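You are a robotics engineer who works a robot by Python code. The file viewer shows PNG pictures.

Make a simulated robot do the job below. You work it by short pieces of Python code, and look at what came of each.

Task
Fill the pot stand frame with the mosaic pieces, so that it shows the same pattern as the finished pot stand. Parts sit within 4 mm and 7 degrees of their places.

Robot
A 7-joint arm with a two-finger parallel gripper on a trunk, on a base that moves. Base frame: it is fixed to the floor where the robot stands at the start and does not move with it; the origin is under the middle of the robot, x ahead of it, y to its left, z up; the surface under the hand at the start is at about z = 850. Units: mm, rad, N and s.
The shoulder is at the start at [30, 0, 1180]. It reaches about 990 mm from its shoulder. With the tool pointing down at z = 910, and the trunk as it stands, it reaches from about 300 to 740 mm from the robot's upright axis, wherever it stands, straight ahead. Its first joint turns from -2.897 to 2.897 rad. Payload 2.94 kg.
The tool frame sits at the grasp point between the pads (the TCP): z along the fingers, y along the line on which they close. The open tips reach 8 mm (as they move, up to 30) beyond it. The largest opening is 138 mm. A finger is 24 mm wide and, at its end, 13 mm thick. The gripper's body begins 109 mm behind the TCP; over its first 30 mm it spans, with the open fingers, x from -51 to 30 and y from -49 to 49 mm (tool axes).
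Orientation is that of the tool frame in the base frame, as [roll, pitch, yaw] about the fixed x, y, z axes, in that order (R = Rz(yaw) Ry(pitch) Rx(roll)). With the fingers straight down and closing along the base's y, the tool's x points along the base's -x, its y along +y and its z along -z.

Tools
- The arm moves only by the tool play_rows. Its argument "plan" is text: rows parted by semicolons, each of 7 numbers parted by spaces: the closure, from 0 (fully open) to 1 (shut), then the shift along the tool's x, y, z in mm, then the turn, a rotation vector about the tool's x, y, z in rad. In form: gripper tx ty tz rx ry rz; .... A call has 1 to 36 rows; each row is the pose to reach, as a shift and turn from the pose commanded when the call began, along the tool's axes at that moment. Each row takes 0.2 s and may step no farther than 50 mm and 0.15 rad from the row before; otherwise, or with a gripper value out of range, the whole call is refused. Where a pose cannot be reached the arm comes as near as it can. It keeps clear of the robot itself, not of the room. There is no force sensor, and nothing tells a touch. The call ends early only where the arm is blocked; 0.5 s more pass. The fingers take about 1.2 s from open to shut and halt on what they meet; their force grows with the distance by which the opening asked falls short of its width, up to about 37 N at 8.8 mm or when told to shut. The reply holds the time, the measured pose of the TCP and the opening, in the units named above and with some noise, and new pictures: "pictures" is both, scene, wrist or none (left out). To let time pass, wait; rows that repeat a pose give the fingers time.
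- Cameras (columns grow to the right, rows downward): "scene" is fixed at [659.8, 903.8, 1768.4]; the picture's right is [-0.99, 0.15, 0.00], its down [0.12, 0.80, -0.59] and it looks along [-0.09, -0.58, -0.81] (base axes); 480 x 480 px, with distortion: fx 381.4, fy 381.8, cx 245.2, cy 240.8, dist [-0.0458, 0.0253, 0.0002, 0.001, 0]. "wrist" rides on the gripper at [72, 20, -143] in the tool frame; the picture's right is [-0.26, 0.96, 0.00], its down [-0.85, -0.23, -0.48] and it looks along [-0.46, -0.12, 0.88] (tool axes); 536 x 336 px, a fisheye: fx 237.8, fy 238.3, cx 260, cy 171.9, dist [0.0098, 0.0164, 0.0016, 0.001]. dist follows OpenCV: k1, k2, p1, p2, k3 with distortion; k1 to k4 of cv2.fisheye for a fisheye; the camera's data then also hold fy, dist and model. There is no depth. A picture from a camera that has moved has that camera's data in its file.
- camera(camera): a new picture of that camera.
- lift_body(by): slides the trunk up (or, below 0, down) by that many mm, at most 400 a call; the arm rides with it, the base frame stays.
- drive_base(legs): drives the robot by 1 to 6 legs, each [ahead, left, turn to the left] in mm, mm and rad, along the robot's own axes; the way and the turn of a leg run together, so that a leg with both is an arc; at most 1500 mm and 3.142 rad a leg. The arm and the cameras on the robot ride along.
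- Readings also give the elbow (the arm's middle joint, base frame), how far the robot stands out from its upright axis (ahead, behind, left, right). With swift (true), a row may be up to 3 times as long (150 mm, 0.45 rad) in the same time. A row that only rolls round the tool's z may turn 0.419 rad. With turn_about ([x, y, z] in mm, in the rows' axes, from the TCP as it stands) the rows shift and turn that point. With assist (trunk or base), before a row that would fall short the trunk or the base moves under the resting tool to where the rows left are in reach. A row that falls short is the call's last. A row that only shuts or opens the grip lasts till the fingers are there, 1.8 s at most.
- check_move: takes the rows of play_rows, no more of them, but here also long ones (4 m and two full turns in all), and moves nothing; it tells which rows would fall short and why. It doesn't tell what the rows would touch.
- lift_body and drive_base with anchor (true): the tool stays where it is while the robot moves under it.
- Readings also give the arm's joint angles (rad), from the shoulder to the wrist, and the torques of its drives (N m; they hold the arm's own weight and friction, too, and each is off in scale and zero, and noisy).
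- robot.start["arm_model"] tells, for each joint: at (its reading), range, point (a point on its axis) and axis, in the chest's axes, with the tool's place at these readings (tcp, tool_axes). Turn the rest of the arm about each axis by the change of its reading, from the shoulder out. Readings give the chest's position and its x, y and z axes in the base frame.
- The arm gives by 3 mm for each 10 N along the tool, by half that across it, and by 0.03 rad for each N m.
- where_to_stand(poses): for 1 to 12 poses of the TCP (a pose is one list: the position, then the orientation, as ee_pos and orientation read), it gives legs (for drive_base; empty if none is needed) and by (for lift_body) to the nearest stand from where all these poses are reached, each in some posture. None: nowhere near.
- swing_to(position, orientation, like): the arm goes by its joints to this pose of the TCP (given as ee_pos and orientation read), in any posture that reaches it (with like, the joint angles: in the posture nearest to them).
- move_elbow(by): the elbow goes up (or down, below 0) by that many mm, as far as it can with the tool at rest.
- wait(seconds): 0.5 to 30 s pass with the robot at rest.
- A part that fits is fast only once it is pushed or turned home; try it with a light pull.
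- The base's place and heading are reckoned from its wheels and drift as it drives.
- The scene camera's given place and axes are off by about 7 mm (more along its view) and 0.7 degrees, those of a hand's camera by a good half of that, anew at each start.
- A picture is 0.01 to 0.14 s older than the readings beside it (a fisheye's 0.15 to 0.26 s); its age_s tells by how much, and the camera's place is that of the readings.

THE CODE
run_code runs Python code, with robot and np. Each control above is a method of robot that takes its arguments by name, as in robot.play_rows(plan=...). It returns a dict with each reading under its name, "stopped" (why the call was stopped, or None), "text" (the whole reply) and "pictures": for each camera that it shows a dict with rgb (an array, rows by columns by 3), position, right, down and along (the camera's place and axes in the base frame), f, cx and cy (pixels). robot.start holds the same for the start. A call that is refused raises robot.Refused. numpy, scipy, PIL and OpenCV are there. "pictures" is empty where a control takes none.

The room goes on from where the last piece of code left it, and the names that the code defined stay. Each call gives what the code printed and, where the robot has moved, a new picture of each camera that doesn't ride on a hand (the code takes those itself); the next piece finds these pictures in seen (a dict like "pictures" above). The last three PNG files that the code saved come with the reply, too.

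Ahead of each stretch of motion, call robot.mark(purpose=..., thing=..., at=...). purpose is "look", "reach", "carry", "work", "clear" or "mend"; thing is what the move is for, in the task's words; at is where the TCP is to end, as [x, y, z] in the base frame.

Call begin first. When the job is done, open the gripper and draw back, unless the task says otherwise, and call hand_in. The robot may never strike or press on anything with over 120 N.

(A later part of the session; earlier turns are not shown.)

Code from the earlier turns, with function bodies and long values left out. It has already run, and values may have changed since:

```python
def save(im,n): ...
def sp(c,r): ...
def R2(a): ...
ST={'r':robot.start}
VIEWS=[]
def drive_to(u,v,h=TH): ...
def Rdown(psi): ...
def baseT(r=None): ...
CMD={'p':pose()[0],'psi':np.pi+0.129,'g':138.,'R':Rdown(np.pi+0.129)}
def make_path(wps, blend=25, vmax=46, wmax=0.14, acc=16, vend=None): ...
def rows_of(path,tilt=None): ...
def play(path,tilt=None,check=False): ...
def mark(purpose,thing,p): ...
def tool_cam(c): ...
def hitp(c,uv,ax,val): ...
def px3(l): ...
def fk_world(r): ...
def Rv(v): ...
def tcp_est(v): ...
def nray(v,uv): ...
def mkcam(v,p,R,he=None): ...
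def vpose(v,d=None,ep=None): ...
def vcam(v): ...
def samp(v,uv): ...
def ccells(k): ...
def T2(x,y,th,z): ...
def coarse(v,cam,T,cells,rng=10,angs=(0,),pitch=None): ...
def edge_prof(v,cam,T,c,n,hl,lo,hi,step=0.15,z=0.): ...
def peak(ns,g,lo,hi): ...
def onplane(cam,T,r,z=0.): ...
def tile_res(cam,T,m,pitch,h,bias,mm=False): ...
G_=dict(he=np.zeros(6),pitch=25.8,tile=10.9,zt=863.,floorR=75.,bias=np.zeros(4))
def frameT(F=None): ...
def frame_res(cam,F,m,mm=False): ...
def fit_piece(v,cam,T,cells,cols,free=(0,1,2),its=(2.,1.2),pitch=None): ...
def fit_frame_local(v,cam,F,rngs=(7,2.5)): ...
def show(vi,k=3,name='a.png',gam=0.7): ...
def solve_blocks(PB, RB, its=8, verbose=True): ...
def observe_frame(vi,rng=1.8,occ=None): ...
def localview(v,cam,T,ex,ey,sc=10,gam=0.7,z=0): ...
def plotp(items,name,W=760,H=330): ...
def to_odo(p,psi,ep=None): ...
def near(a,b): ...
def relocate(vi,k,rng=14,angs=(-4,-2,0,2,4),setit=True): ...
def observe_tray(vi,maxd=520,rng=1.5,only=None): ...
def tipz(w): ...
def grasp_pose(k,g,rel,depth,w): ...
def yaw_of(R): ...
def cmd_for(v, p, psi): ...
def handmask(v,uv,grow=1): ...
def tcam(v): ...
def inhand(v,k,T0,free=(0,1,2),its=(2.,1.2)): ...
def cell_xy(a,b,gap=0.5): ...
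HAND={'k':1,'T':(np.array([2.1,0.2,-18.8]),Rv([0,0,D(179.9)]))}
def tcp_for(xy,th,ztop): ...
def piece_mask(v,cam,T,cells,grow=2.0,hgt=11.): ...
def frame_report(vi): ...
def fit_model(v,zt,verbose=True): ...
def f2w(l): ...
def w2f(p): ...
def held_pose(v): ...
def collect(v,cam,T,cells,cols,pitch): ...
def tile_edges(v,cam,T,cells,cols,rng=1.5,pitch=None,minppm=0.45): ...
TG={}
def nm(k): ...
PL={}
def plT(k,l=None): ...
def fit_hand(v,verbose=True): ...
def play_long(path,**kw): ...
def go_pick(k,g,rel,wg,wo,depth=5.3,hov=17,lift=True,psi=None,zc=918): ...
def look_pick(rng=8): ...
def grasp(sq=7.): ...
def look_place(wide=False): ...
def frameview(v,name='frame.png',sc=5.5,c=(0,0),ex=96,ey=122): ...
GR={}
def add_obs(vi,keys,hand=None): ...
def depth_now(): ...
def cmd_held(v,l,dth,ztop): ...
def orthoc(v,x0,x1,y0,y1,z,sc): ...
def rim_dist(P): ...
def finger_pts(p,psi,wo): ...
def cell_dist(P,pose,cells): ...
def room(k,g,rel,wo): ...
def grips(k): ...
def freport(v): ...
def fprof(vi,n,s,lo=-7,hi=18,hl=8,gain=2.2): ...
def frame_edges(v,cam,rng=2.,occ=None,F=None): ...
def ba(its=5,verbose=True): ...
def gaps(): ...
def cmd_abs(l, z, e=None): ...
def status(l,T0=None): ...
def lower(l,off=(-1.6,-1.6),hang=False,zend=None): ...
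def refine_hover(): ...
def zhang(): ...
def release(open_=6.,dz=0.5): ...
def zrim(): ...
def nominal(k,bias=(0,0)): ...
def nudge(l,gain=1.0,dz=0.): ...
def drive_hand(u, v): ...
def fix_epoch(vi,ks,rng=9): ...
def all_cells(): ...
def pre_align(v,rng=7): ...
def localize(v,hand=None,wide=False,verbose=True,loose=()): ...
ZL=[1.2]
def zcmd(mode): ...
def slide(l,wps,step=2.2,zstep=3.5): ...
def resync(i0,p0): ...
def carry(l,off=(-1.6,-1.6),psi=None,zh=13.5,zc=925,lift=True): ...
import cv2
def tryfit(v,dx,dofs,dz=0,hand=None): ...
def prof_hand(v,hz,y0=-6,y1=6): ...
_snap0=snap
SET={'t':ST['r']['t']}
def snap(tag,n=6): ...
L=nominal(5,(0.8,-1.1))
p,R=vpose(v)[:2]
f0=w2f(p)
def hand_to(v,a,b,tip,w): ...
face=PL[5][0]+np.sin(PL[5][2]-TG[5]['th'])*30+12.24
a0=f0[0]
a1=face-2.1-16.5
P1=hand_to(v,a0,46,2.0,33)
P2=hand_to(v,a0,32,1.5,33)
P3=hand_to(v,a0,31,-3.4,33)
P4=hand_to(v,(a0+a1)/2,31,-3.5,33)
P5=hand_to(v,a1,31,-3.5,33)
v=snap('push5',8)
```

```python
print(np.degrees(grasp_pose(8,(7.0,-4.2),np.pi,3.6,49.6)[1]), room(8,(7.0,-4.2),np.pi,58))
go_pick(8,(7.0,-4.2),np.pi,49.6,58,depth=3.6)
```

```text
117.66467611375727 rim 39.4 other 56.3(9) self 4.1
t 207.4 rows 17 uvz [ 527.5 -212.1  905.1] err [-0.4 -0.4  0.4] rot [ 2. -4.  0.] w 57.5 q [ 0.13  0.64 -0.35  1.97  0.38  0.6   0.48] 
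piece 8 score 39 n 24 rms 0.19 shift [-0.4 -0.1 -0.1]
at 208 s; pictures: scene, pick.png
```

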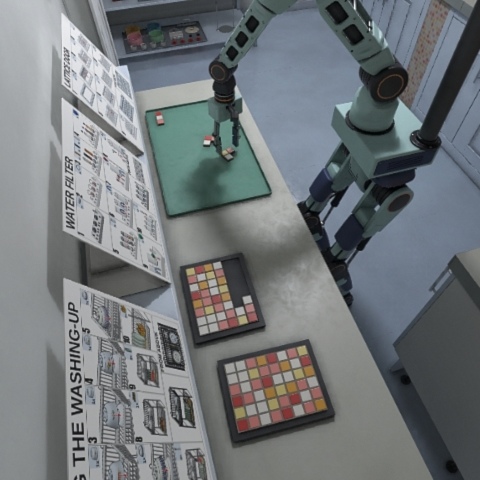

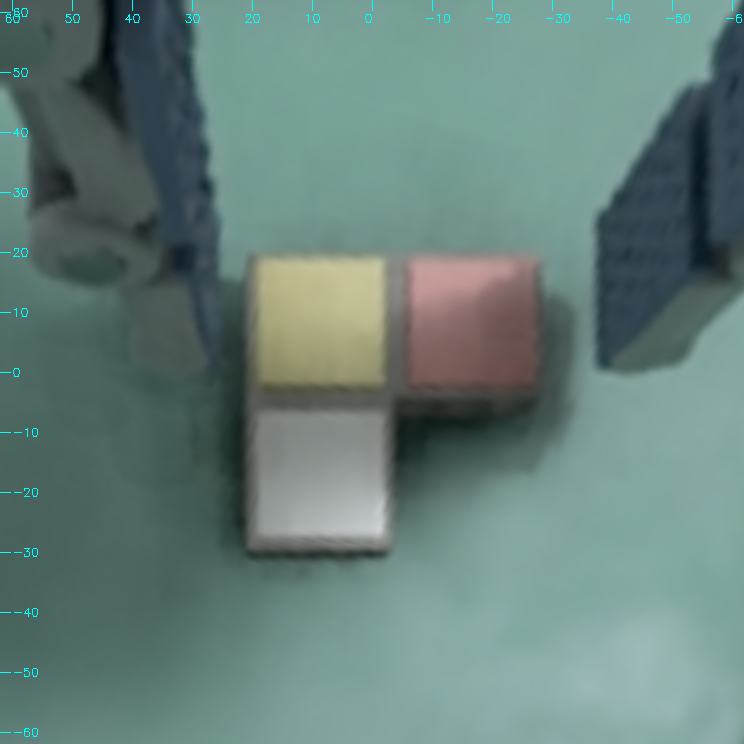

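```python
refine_hover(); grasp()
```

```text
hover lag [-0.   -0.14 -0.15] zt 868.01 zf 872.44 [8, 9]
corr [ -0.1   0.2 -16.8] -0.1 deg
t 209.9 rows 6 uvz [ 528.  -213.2  887.6] err [ 0.3 -1.7 -0.3] rot [ 0. -5.  1.] w 49.7 q [ 0.14  0.67 -0.33  1.97  0.4   0.56  0.47] 
in hand [  7.21  -3.93 -19.57] dy 0.07 dz 0.08 dyaw -0.21 n 20 rms 0.14
depth 3.8 w 49.7
at 210 s; pictures: scene, grip.png
```

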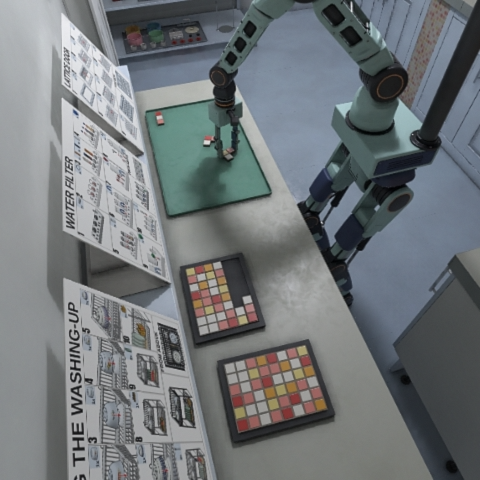

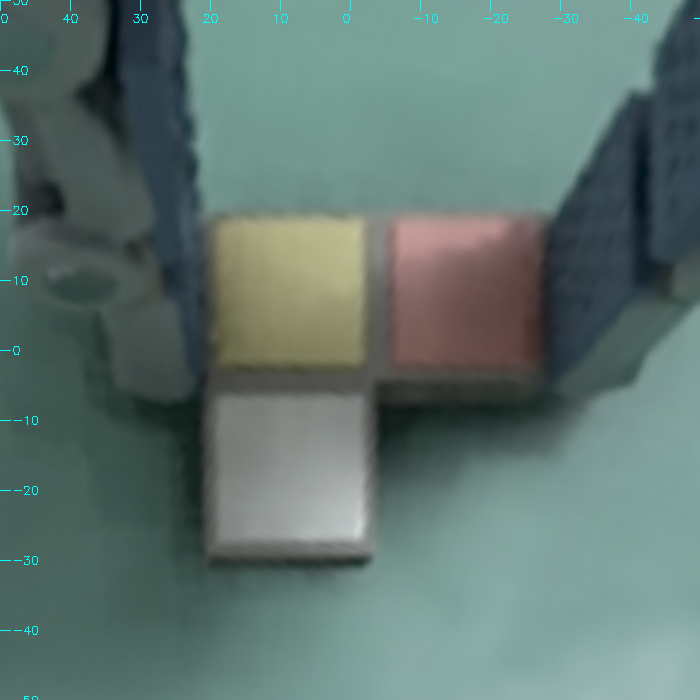

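```python
L=nominal(8,(0.9,0.8)); v=carry(L,off=(0,-3.0),psi=np.radians(96),zh=14.0)
```

```text
t 214.2 rows 17 uvz [649.5 337.7 904.1] err [ 0.3  0.2 -1.9] rot [-1. -2. -2.] w 49.7 q [-0.82  1.1  -0.44  1.06  0.45  1.07  1.98] 
in hand [  7.    -3.86 -19.97] dy 0.14 dz -0.33 dyaw -0.33 n 20 rms 0.28
frame n [19, 5, 15, 12] rms 0.19 d [ 0.02 -0.27 -0.76] [-1.1  0.4  0. ] pieces {1: 24, 6: 24, 13: 24, 3: 21, 2: 16, 4: 20, 10: 14, 15: 14, 14: 22, 5: 22}
held at [-44.83  19.56] z 11.4 yaw -0.15 w 49.7
bias now [ 1.37 -1.44] lag [-0.45  0.09 -2.15] tq [0.41, -22.94, -3.08, -6.99, 0.1, 0.3, -0.1]
at 215 s; pictures: scene, frame.png
```

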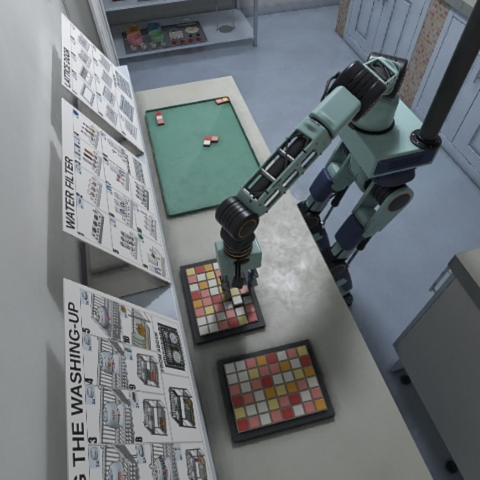

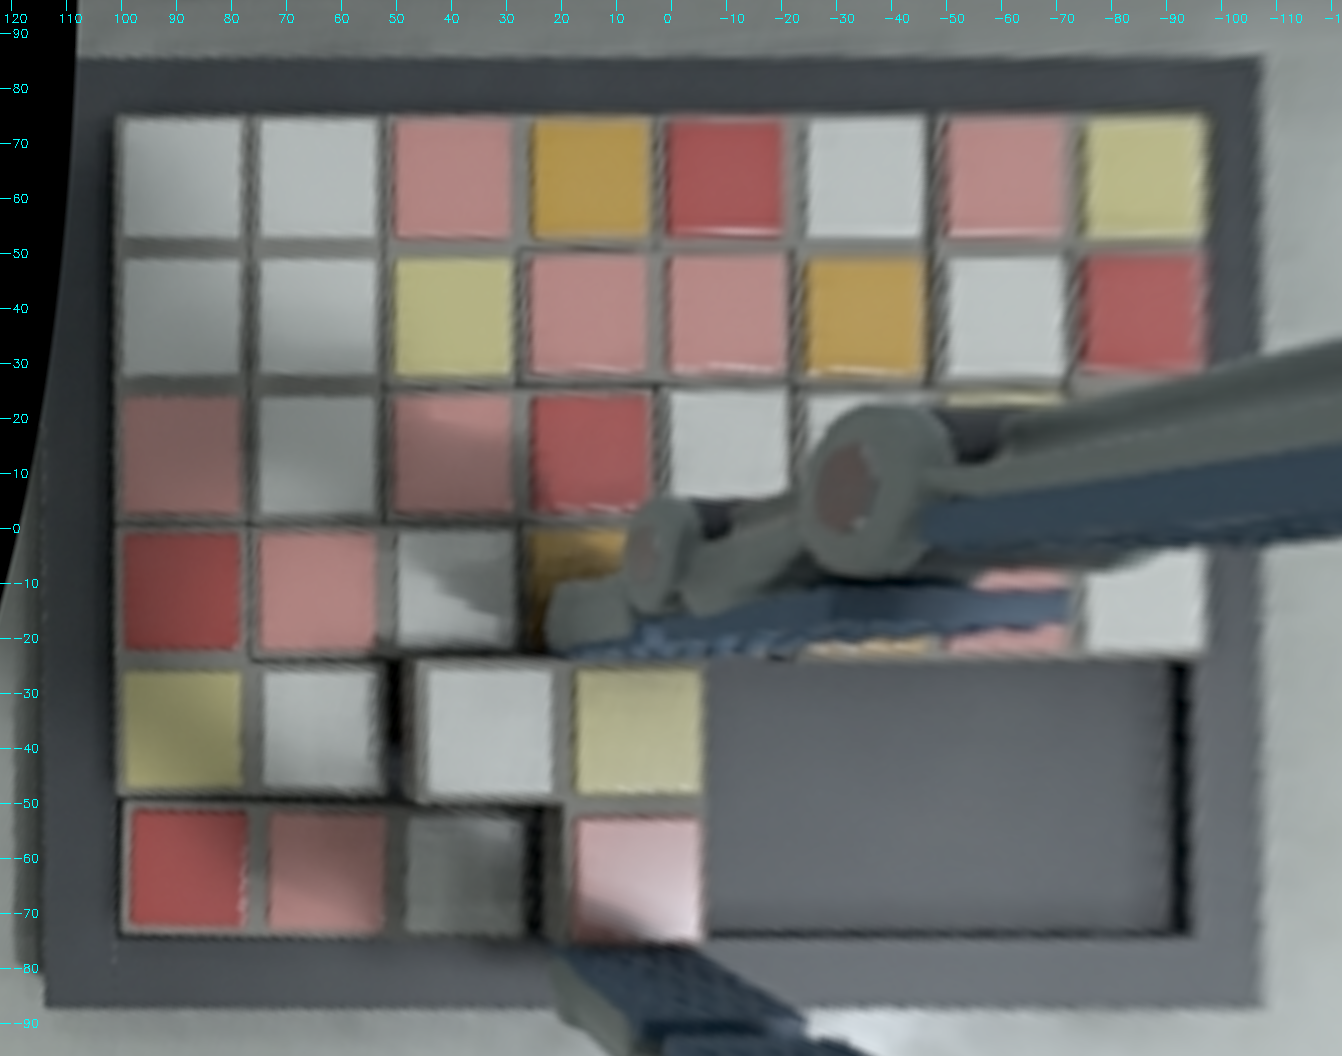

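```python
ZL[0]=-1.2
L=nominal(8,(1.0,0.8)); e=slide(L,[(0,-2.3,'hang'),(0,0,'hang')]); frameview(GR['v'],c=(-45,35),ex=45,ey=70,sc=9)
```

```text
t 216.0 rows 4 uvz [648.7 341.2 899.4] err [-0.5  1.4 -1. ] rot [-1. -3. -4.] w 49.7 q [-0.82  1.11 -0.44  1.05  0.45  1.07  1.98] 
frame n [19, 5, 16, 12] rms 0.16 d [ 0.68 -0.36 -0.11] [-1.4  0.3  1.9] pieces {1: 24, 6: 24, 13: 24, 3: 19, 2: 16, 4: 20, 10: 13, 15: 12, 14: 22, 5: 22}
  p5 moved [-0.08  1.04] 0.17 deg n 22 rms 0.23
held err [ 0.64 -0.12  0.05 -0.1 ] z 6.8 slip [-0.02  0.02 -0.05] lag [ 0.19  0.06 -1.09] w 49.7
tq [0.13, -23.31, -3.06, -6.85, 0.1, 0.31, -0.09]
at 216 s; pictures: scene, frame.png
```

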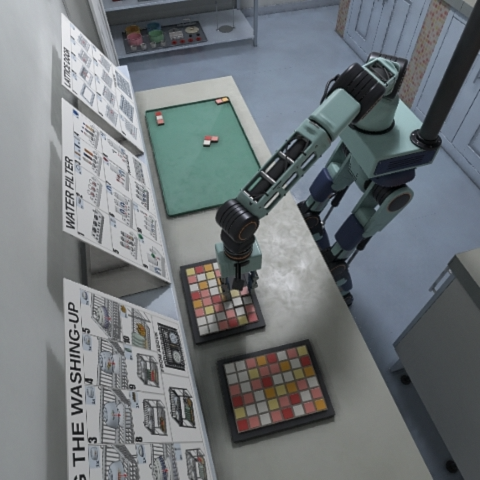

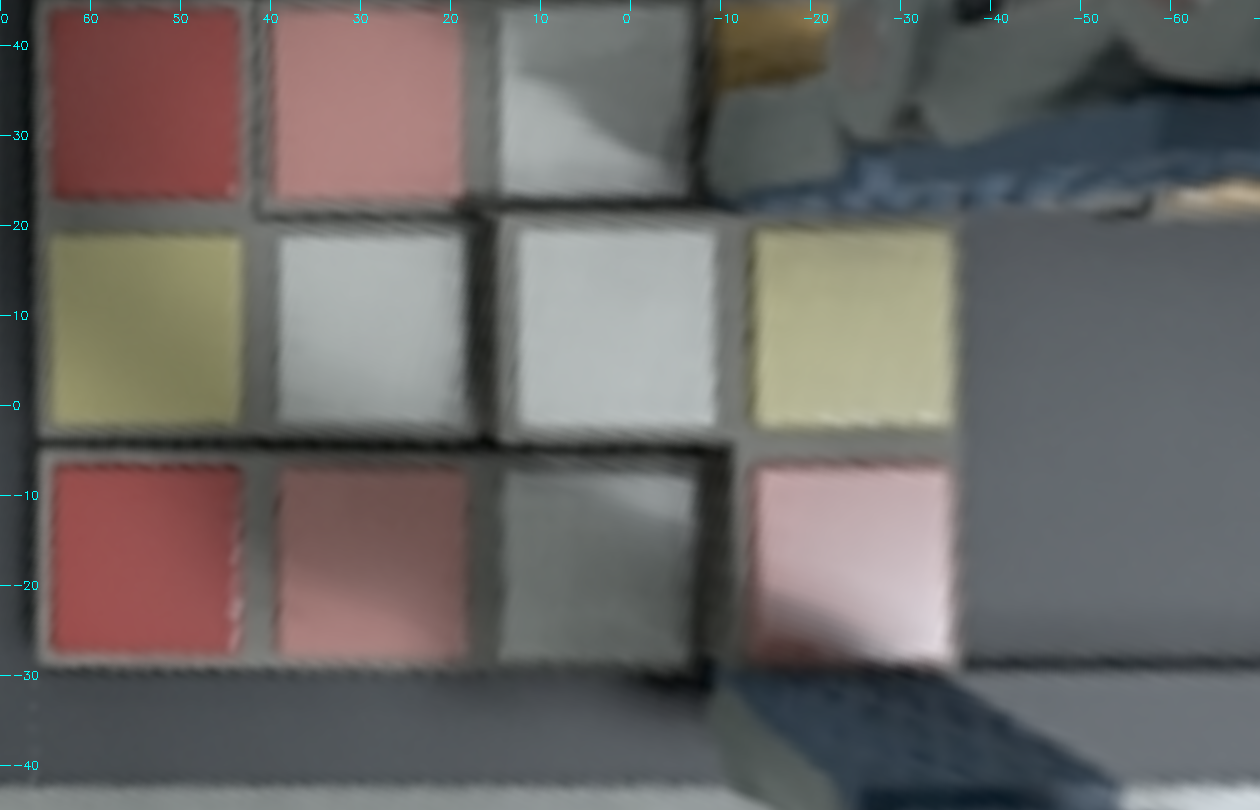

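```python
v=release(open_=8,dz=0.0)
```

```text
t 217.2 rows 2 uvz [648.9 341.  899.1] err [-0.3  1.2 -1.3] rot [ 1. -0. -6.] w 58.0 q [-0.82  1.11 -0.44  1.05  0.45  1.07  1.98] 
frame n [19, 5, 18, 13] rms 0.16 d [ 0.73 -0.39 -0.11] [-1.4  0.5  2.1] pieces {1: 24, 6: 24, 13: 24, 3: 17, 2: 14, 4: 18, 10: 12, 15: 14, 14: 24, 7: 6, 5: 24, 8: 24}
  p10 moved [ 0.34 -0.1 ] -0.17 deg n 12 rms 0.51
  p8 moved [-0.67  0.22] -0.40 deg n 24 rms 0.36
placed 8 [-45.24  21.9 ] vs held [-0.67  0.22] -0.40 deg n 24 rms 0.36
  height by size -3.0 +- 0.7
gaps {(1, 'left'): [0.3, 0.4, 0.5], (1, 'far'): [0.4], (6, 1, 'b'): [0.3, 0.3, 0.2], (6, 'far'): [0.4], (13, 'far'): [0.3, 0.4], (13, 6, 'b'): [0.1, 0.2], (3, 2, 'b'): [0.4], (3, 'far'): [0.5, 0.4], (3, 13, 'b'): [0.1], (2, 13, 'a'): [0.2], (2, 13, 'b'): [0.2], (2, 3, 'a'): [0.4], (4, 3, 'b'): [1.4, 1.3], (4, 'far'): [0.3, 0.3], (4, 'right'): [2.8], (10, 13, 'a'): [0.8], (10, 6, 'b'): [-0.1], (10, 2, 'a'): [1.3], (15, 6, 'a'): [0.2], (15, 14, 'b'): [0.4], (15, 10, 'a'): [-0.1], (14, 1, 'a'): [0.4], (14, 'left'): [0.3, 0.7], (14, 15, 'a'): [0.5], (12, 2, 'a'): [0.1], (12, 10, 'b'): [0.6], (12, 10, 'a'): [-0.0], (12, 15, 'b'): [-0.1], (17, 4, 'a'): [0.9], (17, 3, 'a'): [0.5], (17, 12, 'b'): [0.7], (11, 17, 'b'): [1.3], (11, 'right'): [2.7, 2.3], (11, 4, 'a'): [0.8], (11, 4, 'b'): [1.3], (7, 17, 'a'): [0.5, 0.4], (7, 12, 'b'): [1.2], (7, 11, 'a'): [0.5], (7, 'right'): [2.6], (5, 8, 'a'): [1.8], (5, 'near'): [1.0, 1.3, 1.6], (5, 14, 'a'): [1.8, 1.1], (5, 'left'): [0.5], (8, 15, 'a'): [1.0], (8, 14, 'b'): [0.3], (8, 12, 'a'): [1.2], (8, 5, 'b'): [0.3], (8, 'near'): [1.9]}
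bias {1: [0.6, 0.7, -0.2], 6: [0.6, 1.1, -0.1], 13: [0.6, 1.6, 0.1], 3: [0.5, 2.4, -0.3], 2: [1.0, 2.1, -0.6], 4: [0.7, 1.7, -0.2], 10: [0.6, 2.0, 0.2], 15: [1.3, 1.0, 0.5], 14: [1.1, 0.5, 0.7], 12: [1.5, 2.0, 0.5], 17: [0.7, 2.1, -0.3], 11: [0.6, 1.4, -0.9], 7: [0.9, 1.5, -0.1], 5: [0.3, 0.6, -0.8], 8: [1.0, 0.9, -0.5]}
at 218 s; pictures: scene, frame.png
```

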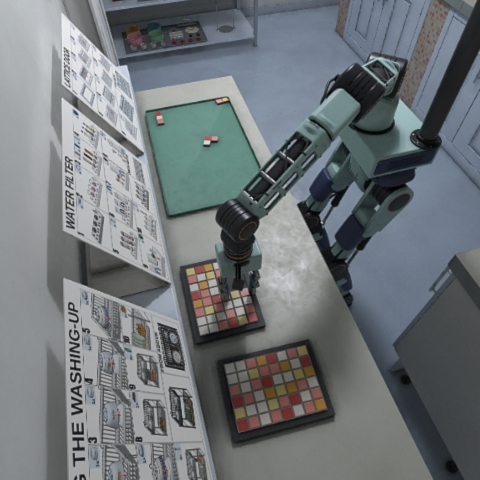

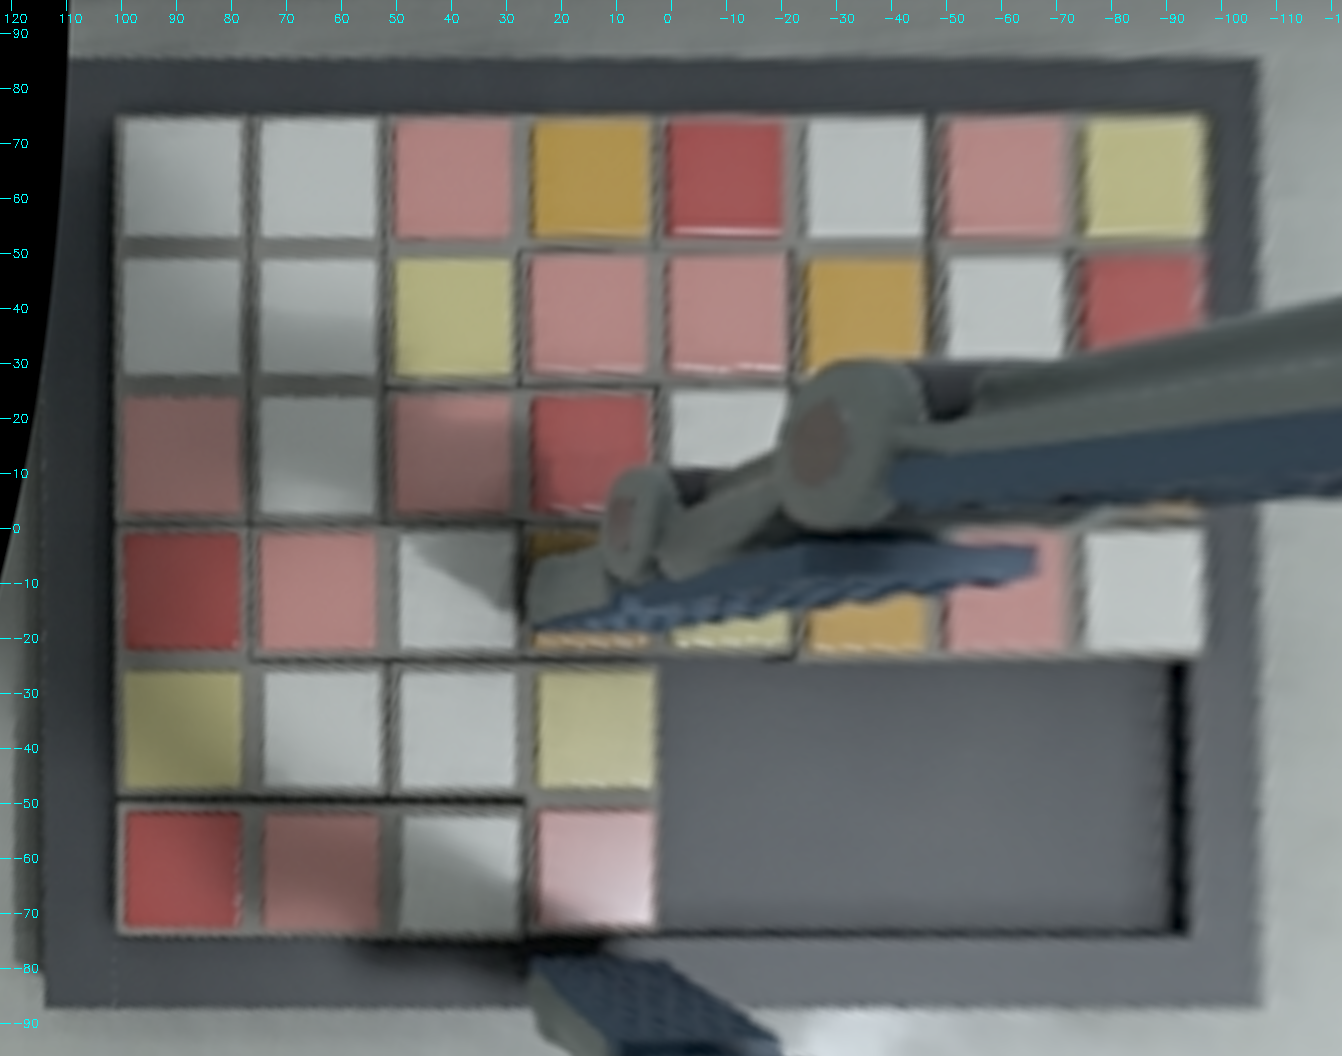

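```python
g9=(-19.3,8.4)
print(np.degrees(grasp_pose(9,g9,np.pi,3.6,24.6)[1]), room(9,g9,np.pi,33))
go_pick(9,g9,np.pi,24.6,33,depth=4.0)
```

```text
75.13466459947504 rim 110.8 other 99.0(0) self 3.4
t 221.9 rows 18 uvz [ 586.1 -277.6  904.4] err [-0.9  1.8 -0.3] rot [ 2. -4.  1.] w 33.1 q [ 0.12  0.83 -0.52  1.66  0.54  0.8   1.08] 
piece 9 score 76 n 15 rms 0.43 shift [-0.2  0.7 -1.5]
at 222 s; pictures: scene, pick.png
```

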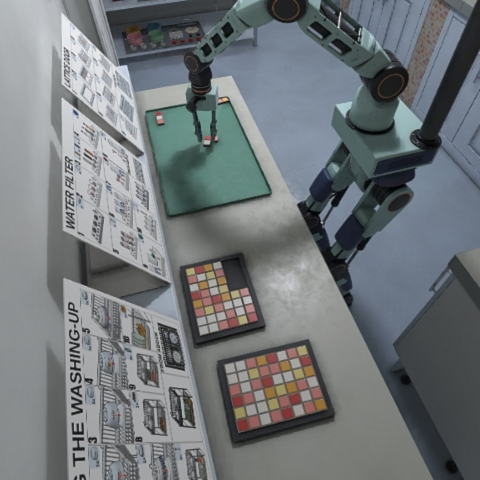

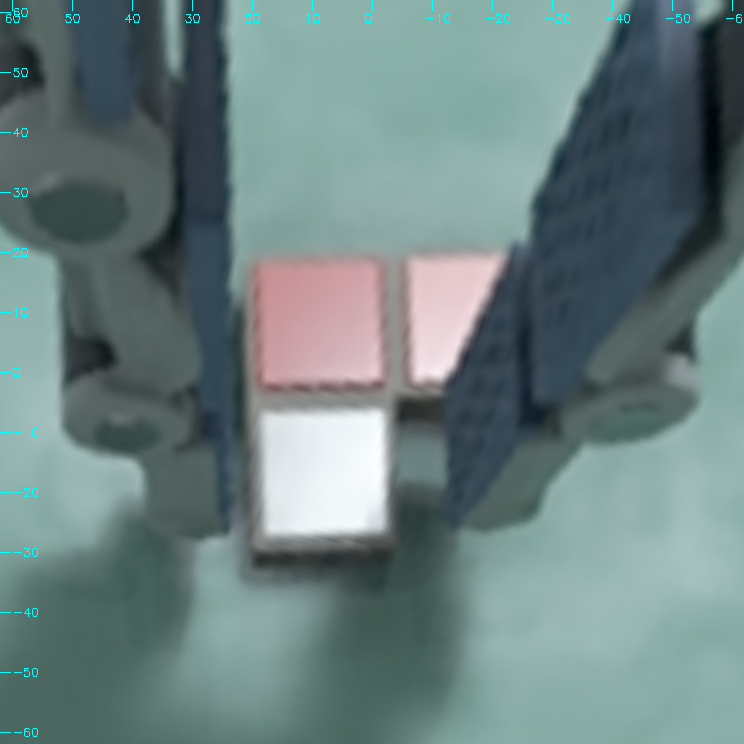

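```python
refine_hover(); grasp()
```

```text
hover lag [-0.74  0.77  0.45] zt 867.99 zf 872.43 [9]
corr [  0.7  -0.7 -17.5] -0.2 deg
t 224.1 rows 6 uvz [ 585.8 -280.2  888.1] err [-1.5 -0.1  0.9] rot [ 2. -3. -4.] w 24.9 q [ 0.13  0.87 -0.5   1.65  0.56  0.77  1.07] 
in hand [-18.57   8.62 -19.45] dy 0.02 dz -0.14 dyaw -0.20 n 8 rms 0.41
depth 4.2 w 24.9
at 225 s; pictures: scene, grip.png
```

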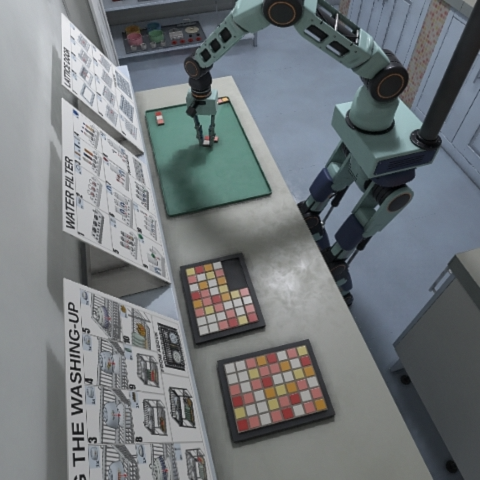

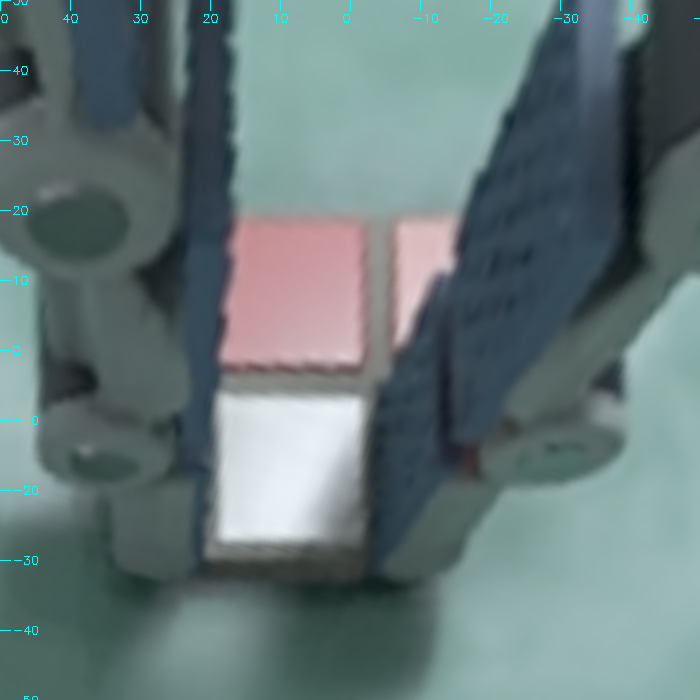

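```python
L=nominal(9,(0.0,1.4)); v=carry(L,off=(0.7,-3.6),psi=np.radians(276),zh=15.0)
```

```text
t 231.0 rows 30 uvz [634.2 284.3 906.2] err [ 0.1  0.2 -0.7] rot [-2.  0. -2.] w 24.9 q [-0.38  0.95  0.28  1.31 -0.29  0.92 -0.82] 
in hand [-17.47   8.81 -19.12] dy 0.21 dz 0.19 dyaw -0.01 n 7 rms 0.17
frame n [15, 3, 9, 4] rms 0.09 d [-0.25 -0.79  0.05] [0.7 0.9 0.8] pieces {3: 23, 2: 8, 4: 24, 17: 15, 11: 16, 7: 19, 5: 12, 8: 11}
held at [-53.39 -24.88] z 15.3 yaw 0.06 w 24.9
bias now [ 1.21 -3.88] lag [-0.35 -0.99 -0.09] tq [0.4, -21.65, 1.93, -6.67, 0.08, 0.29, -0.08]
at 232 s; pictures: scene, frame.png
```

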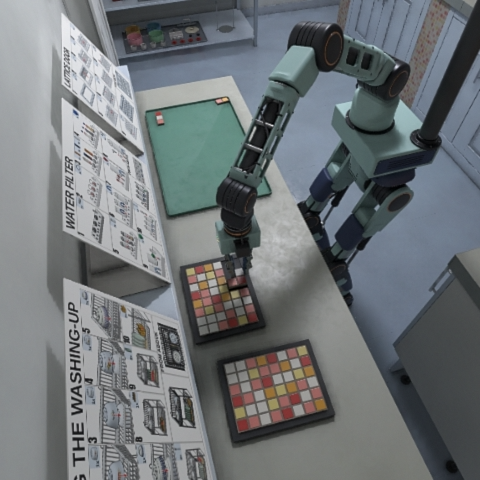

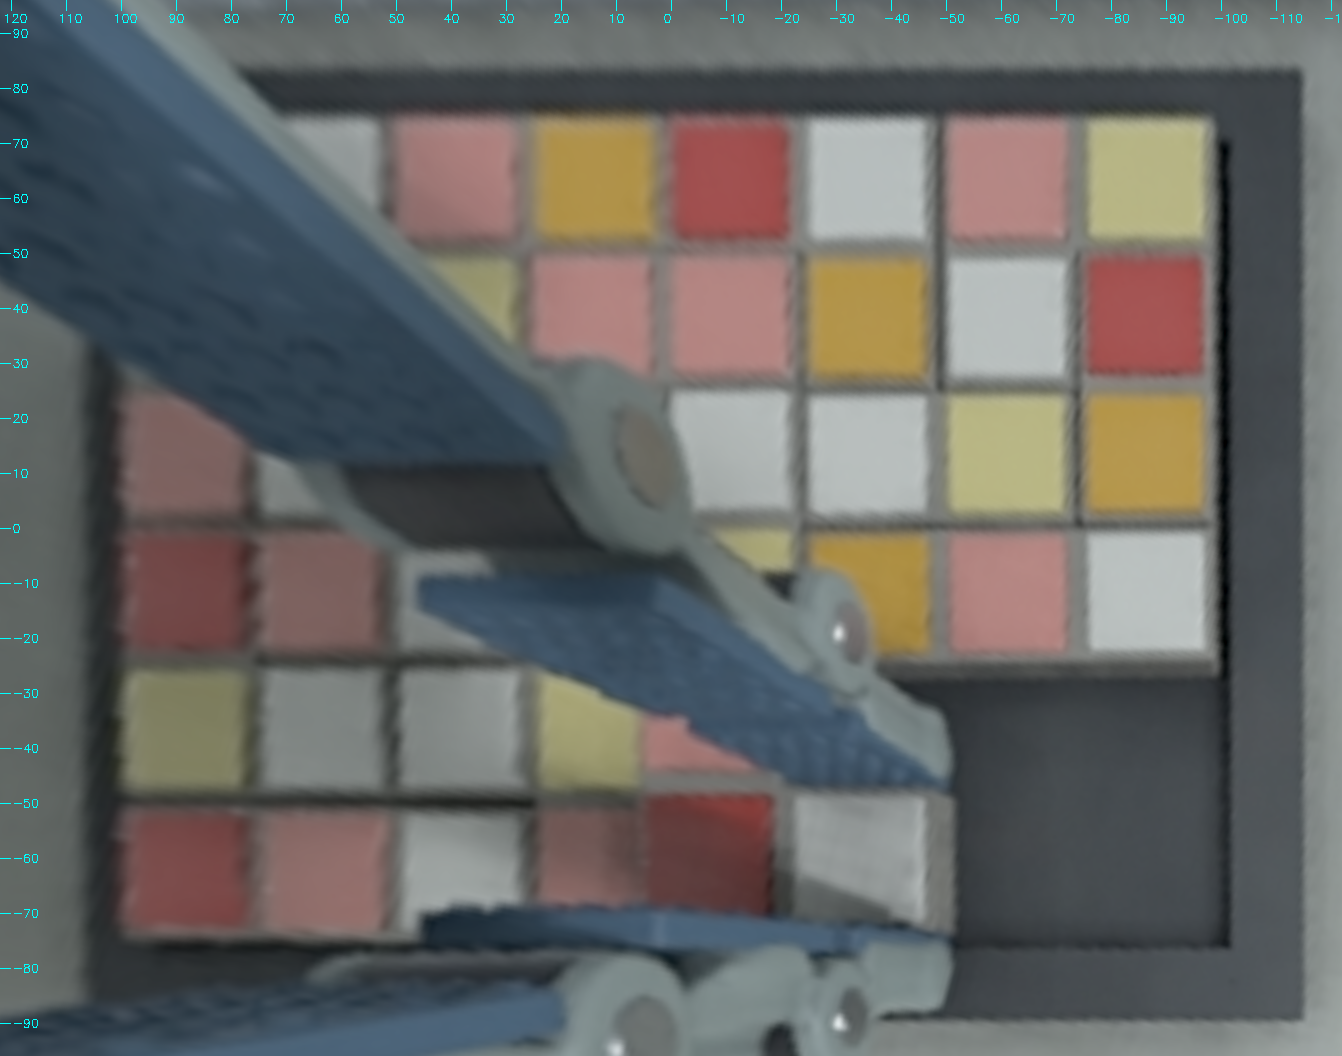

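```python
def handview(v,name='h.png',ex=40,ey=40):
    o,Rp=held_pose(v); sc=11
    im=localview(v,vcam(v),(o,Rp),ex,ey,sc=sc,gam=0.6)
    for c in ccells(HAND['k'])*25.17:
        x0,y0=c
        cv2.rectangle(im,(int((ey-y0-10.6)*sc),int((ex-x0-10.6)*sc)),(int((ey-y0+10.6)*sc),int((ex-x0+10.6)*sc)),(0,255,0),1)
    save(im,name)
handview(GR['v'])
```

```text
at 232 s; pictures: h.png
```

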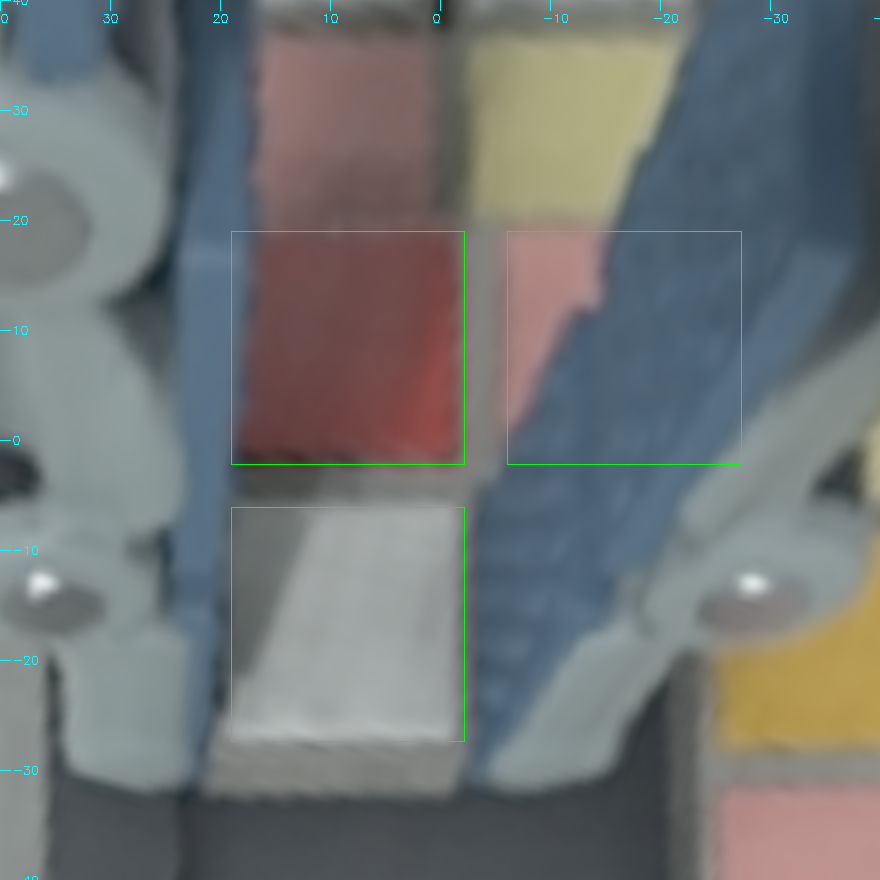

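```python
ims=[]
for tag in ('grip9','over9'):
    w=[w for w in VIEWS if w['tag']==tag][-1]
    p,R=vpose(w)[:2]; Rh=R@np.diag([1,-1,-1])
    im=localview(w,vcam(w),(p+Rh@[-12,5,-19.4],Rh),35,28,sc=14,gam=0.6)
    for r in range(0,im.shape[0],70): im[r,::6]=(255,255,0)
    for c in range(42,im.shape[1],70): im[::6,c]=(255,255,0)
    ims.append(im)
save(np.hstack(ims),'h.png')
```

```text
at 232 s; pictures: h.png
```

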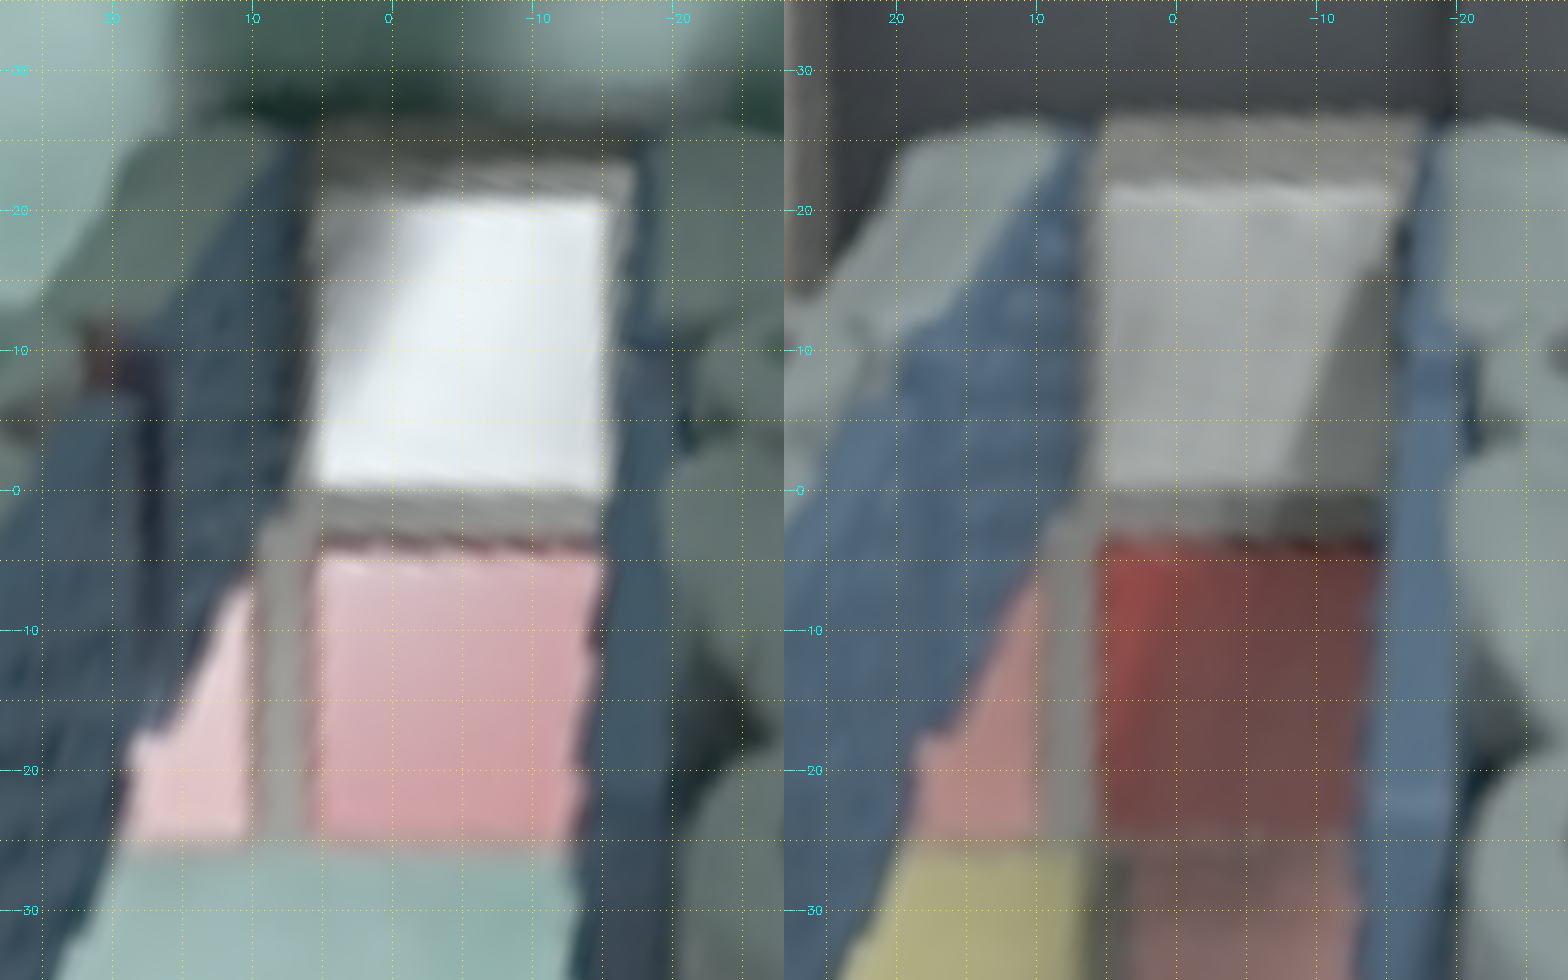

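```python
HAND['T']=(np.array([-17.9,8.65,-19.4]),HAND['T'][1].copy()); ZL[0]=-0.9
L=nominal(9,(0.1,1.2)); e=slide(L,[(0.8,-4.0,'rim'),(0.5,-0.5,'rim'),(0,0,'rim')]); frameview(GR['v'],c=(-45,-30),ex=45,ey=70,sc=9)
```

```text
t 233.2 rows 7 uvz [634.2 288.8 894.4] err [1.  0.1 0.6] rot [ 0. -2. -2.] w 24.9 q [-0.39  0.98  0.28  1.29 -0.3   0.91 -0.81] 
frame n [15, 0, 9, 19] rms 0.08 d [-0.06 -0.58  0.04] [0.4 0.9 1.3] pieces {3: 23, 2: 11, 4: 24, 17: 16, 11: 16, 7: 20, 5: 12, 8: 11}
  p7 moved [ 0.37 -0.05] -0.16 deg n 20 rms 0.10
held err [ 0.79 -0.3   1.64  0.04] z 2.7 slip [0.33 0.16 0.32] lag [ 0.3  -0.89  0.42] w 24.9
tq [0.55, -21.5, 1.94, -6.68, 0.14, 0.31, -0.14]
at 234 s; pictures: scene, frame.png
```

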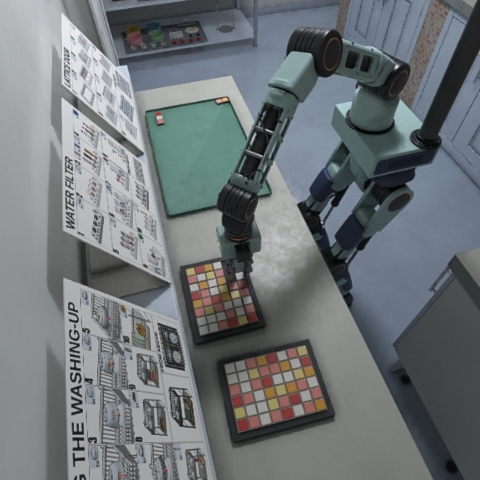

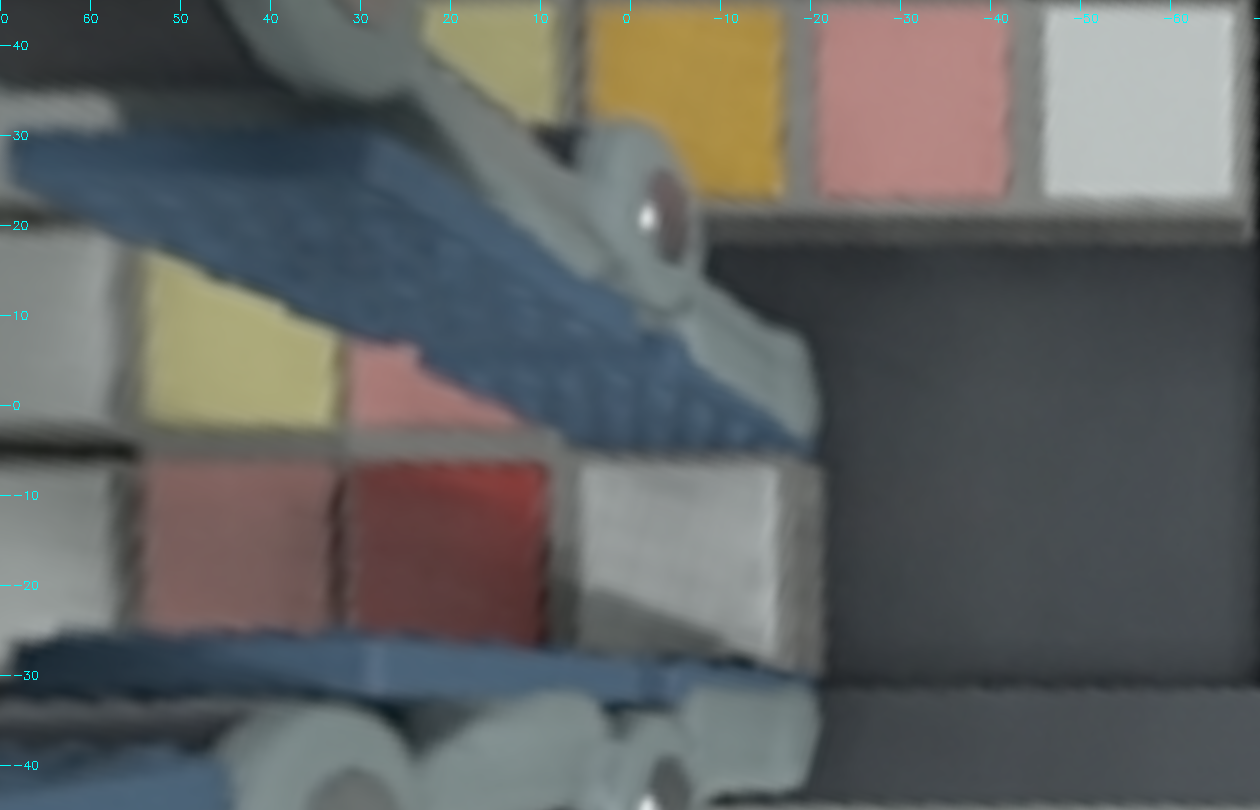

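```python
L=nominal(9,(0.0,1.0)); e=nudge(L,1.0,-1.2)
```

```text
nudge [-0.91  0.02 -1.2 ] 0.00
t 234.2 rows 2 uvz [632.6 288.7 892. ] err [ 0.3 -0.3 -0.6] rot [-2. -2. -2.] w 24.9 q [-0.39  0.98  0.28  1.3  -0.3   0.91 -0.81] 
frame n [15, 1, 9, 19] rms 0.07 d [-0.15 -1.03  0.04] [0.3 0.7 0.1] pieces {3: 24, 2: 11, 4: 24, 17: 16, 11: 16, 7: 20, 5: 13, 8: 11}
held err [ 0.05 -0.07  1.08  0.01] z 1.0 slip [-0.01 -0.01 -0.02] lag [ 0.37 -0.96 -0.12] w 24.9
tq [0.31, -21.48, 2.48, -6.7, 0.19, 0.21, -0.12]
at 235 s; pictures: scene
```

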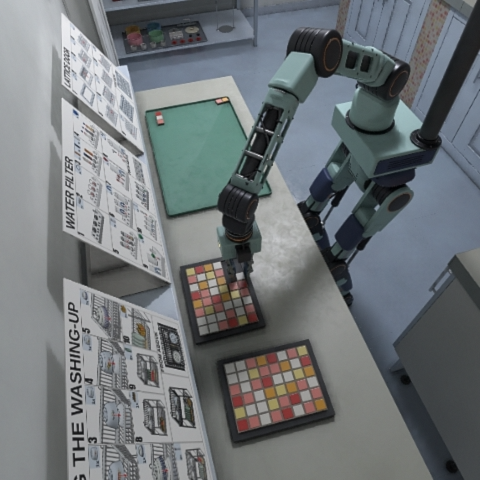

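```python
v=release(open_=6,dz=0.0)
```

```text
t 235.5 rows 2 uvz [632.5 289.  892.2] err [ 0.2  0.  -0.4] rot [ 0. -2. -2.] w 30.7 q [-0.39  0.98  0.28  1.3  -0.3   0.91 -0.81] 
frame n [15, 1, 9, 19] rms 0.06 d [-0.15 -1.02  0.14] [ 0.3  0.9 -0.3] pieces {3: 22, 2: 9, 4: 24, 15: 5, 17: 16, 11: 16, 7: 19, 5: 22, 8: 16, 9: 14}
placed 9 [-54.77 -20.04] vs held [-0.22  0.03] -0.36 deg n 14 rms 0.34
  height by size 0.6 +- 1.0
gaps {(1, 'left'): [0.3, 0.4, 0.5], (1, 'far'): [0.4], (6, 1, 'b'): [0.3, 0.3, 0.2], (6, 'far'): [0.4], (13, 'far'): [0.3, 0.4], (13, 6, 'b'): [0.1, 0.2], (3, 2, 'b'): [0.4], (3, 'far'): [0.5, 0.2], (3, 13, 'b'): [0.5], (2, 13, 'a'): [0.4], (2, 13, 'b'): [0.5], (2, 3, 'a'): [0.7], (4, 3, 'b'): [1.4, 1.1], (4, 'far'): [0.4, 0.4], (4, 'right'): [2.6], (10, 13, 'a'): [0.8], (10, 6, 'b'): [-0.1], (10, 2, 'a'): [1.1], (15, 6, 'a'): [0.2], (15, 14, 'b'): [0.4], (15, 10, 'a'): [-0.1], (14, 1, 'a'): [0.4], (14, 'left'): [0.3, 0.7], (14, 15, 'a'): [0.5], (12, 2, 'a'): [-0.0], (12, 10, 'b'): [0.6], (12, 10, 'a'): [-0.0], (12, 15, 'b'): [-0.1], (17, 4, 'a'): [0.5], (17, 3, 'a'): [0.4], (17, 12, 'b'): [1.1], (11, 17, 'b'): [1.0], (11, 'right'): [2.5, 2.4], (11, 4, 'a'): [0.6], (11, 4, 'b'): [0.9], (7, 17, 'a'): [0.1, 0.2], (7, 12, 'b'): [1.1], (7, 11, 'a'): [0.2], (7, 'right'): [2.6], (5, 8, 'a'): [2.1], (5, 'near'): [1.1, 1.3, 1.5], (5, 14, 'a'): [1.8, 1.3], (5, 'left'): [0.6], (8, 15, 'a'): [0.6], (8, 14, 'b'): [0.7], (8, 12, 'a'): [1.0], (8, 5, 'b'): [0.5], (8, 'near'): [2.1], (9, 'near'): [0.7, 0.9], (9, 8, 'b'): [0.5, 0.3], (9, 12, 'a'): [2.4]}
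bias {1: [0.6, 0.7, -0.2], 6: [0.6, 1.1, -0.1], 13: [0.6, 1.6, 0.1], 3: [0.6, 2.0, -0.7], 2: [0.9, 1.8, -0.4], 4: [0.6, 1.5, -0.1], 10: [0.6, 2.0, 0.2], 15: [1.2, 1.0, 0.5], 14: [1.1, 0.5, 0.7], 12: [1.5, 2.0, 0.5], 17: [0.9, 1.7, 0.1], 11: [0.7, 1.4, -0.3], 7: [1.4, 1.5, -0.3], 5: [0.3, 0.5, -0.5], 8: [1.2, 0.6, -0.9], 9: [-0.2, 1.0, -0.3]}
at 236 s; pictures: scene, frame.png
```

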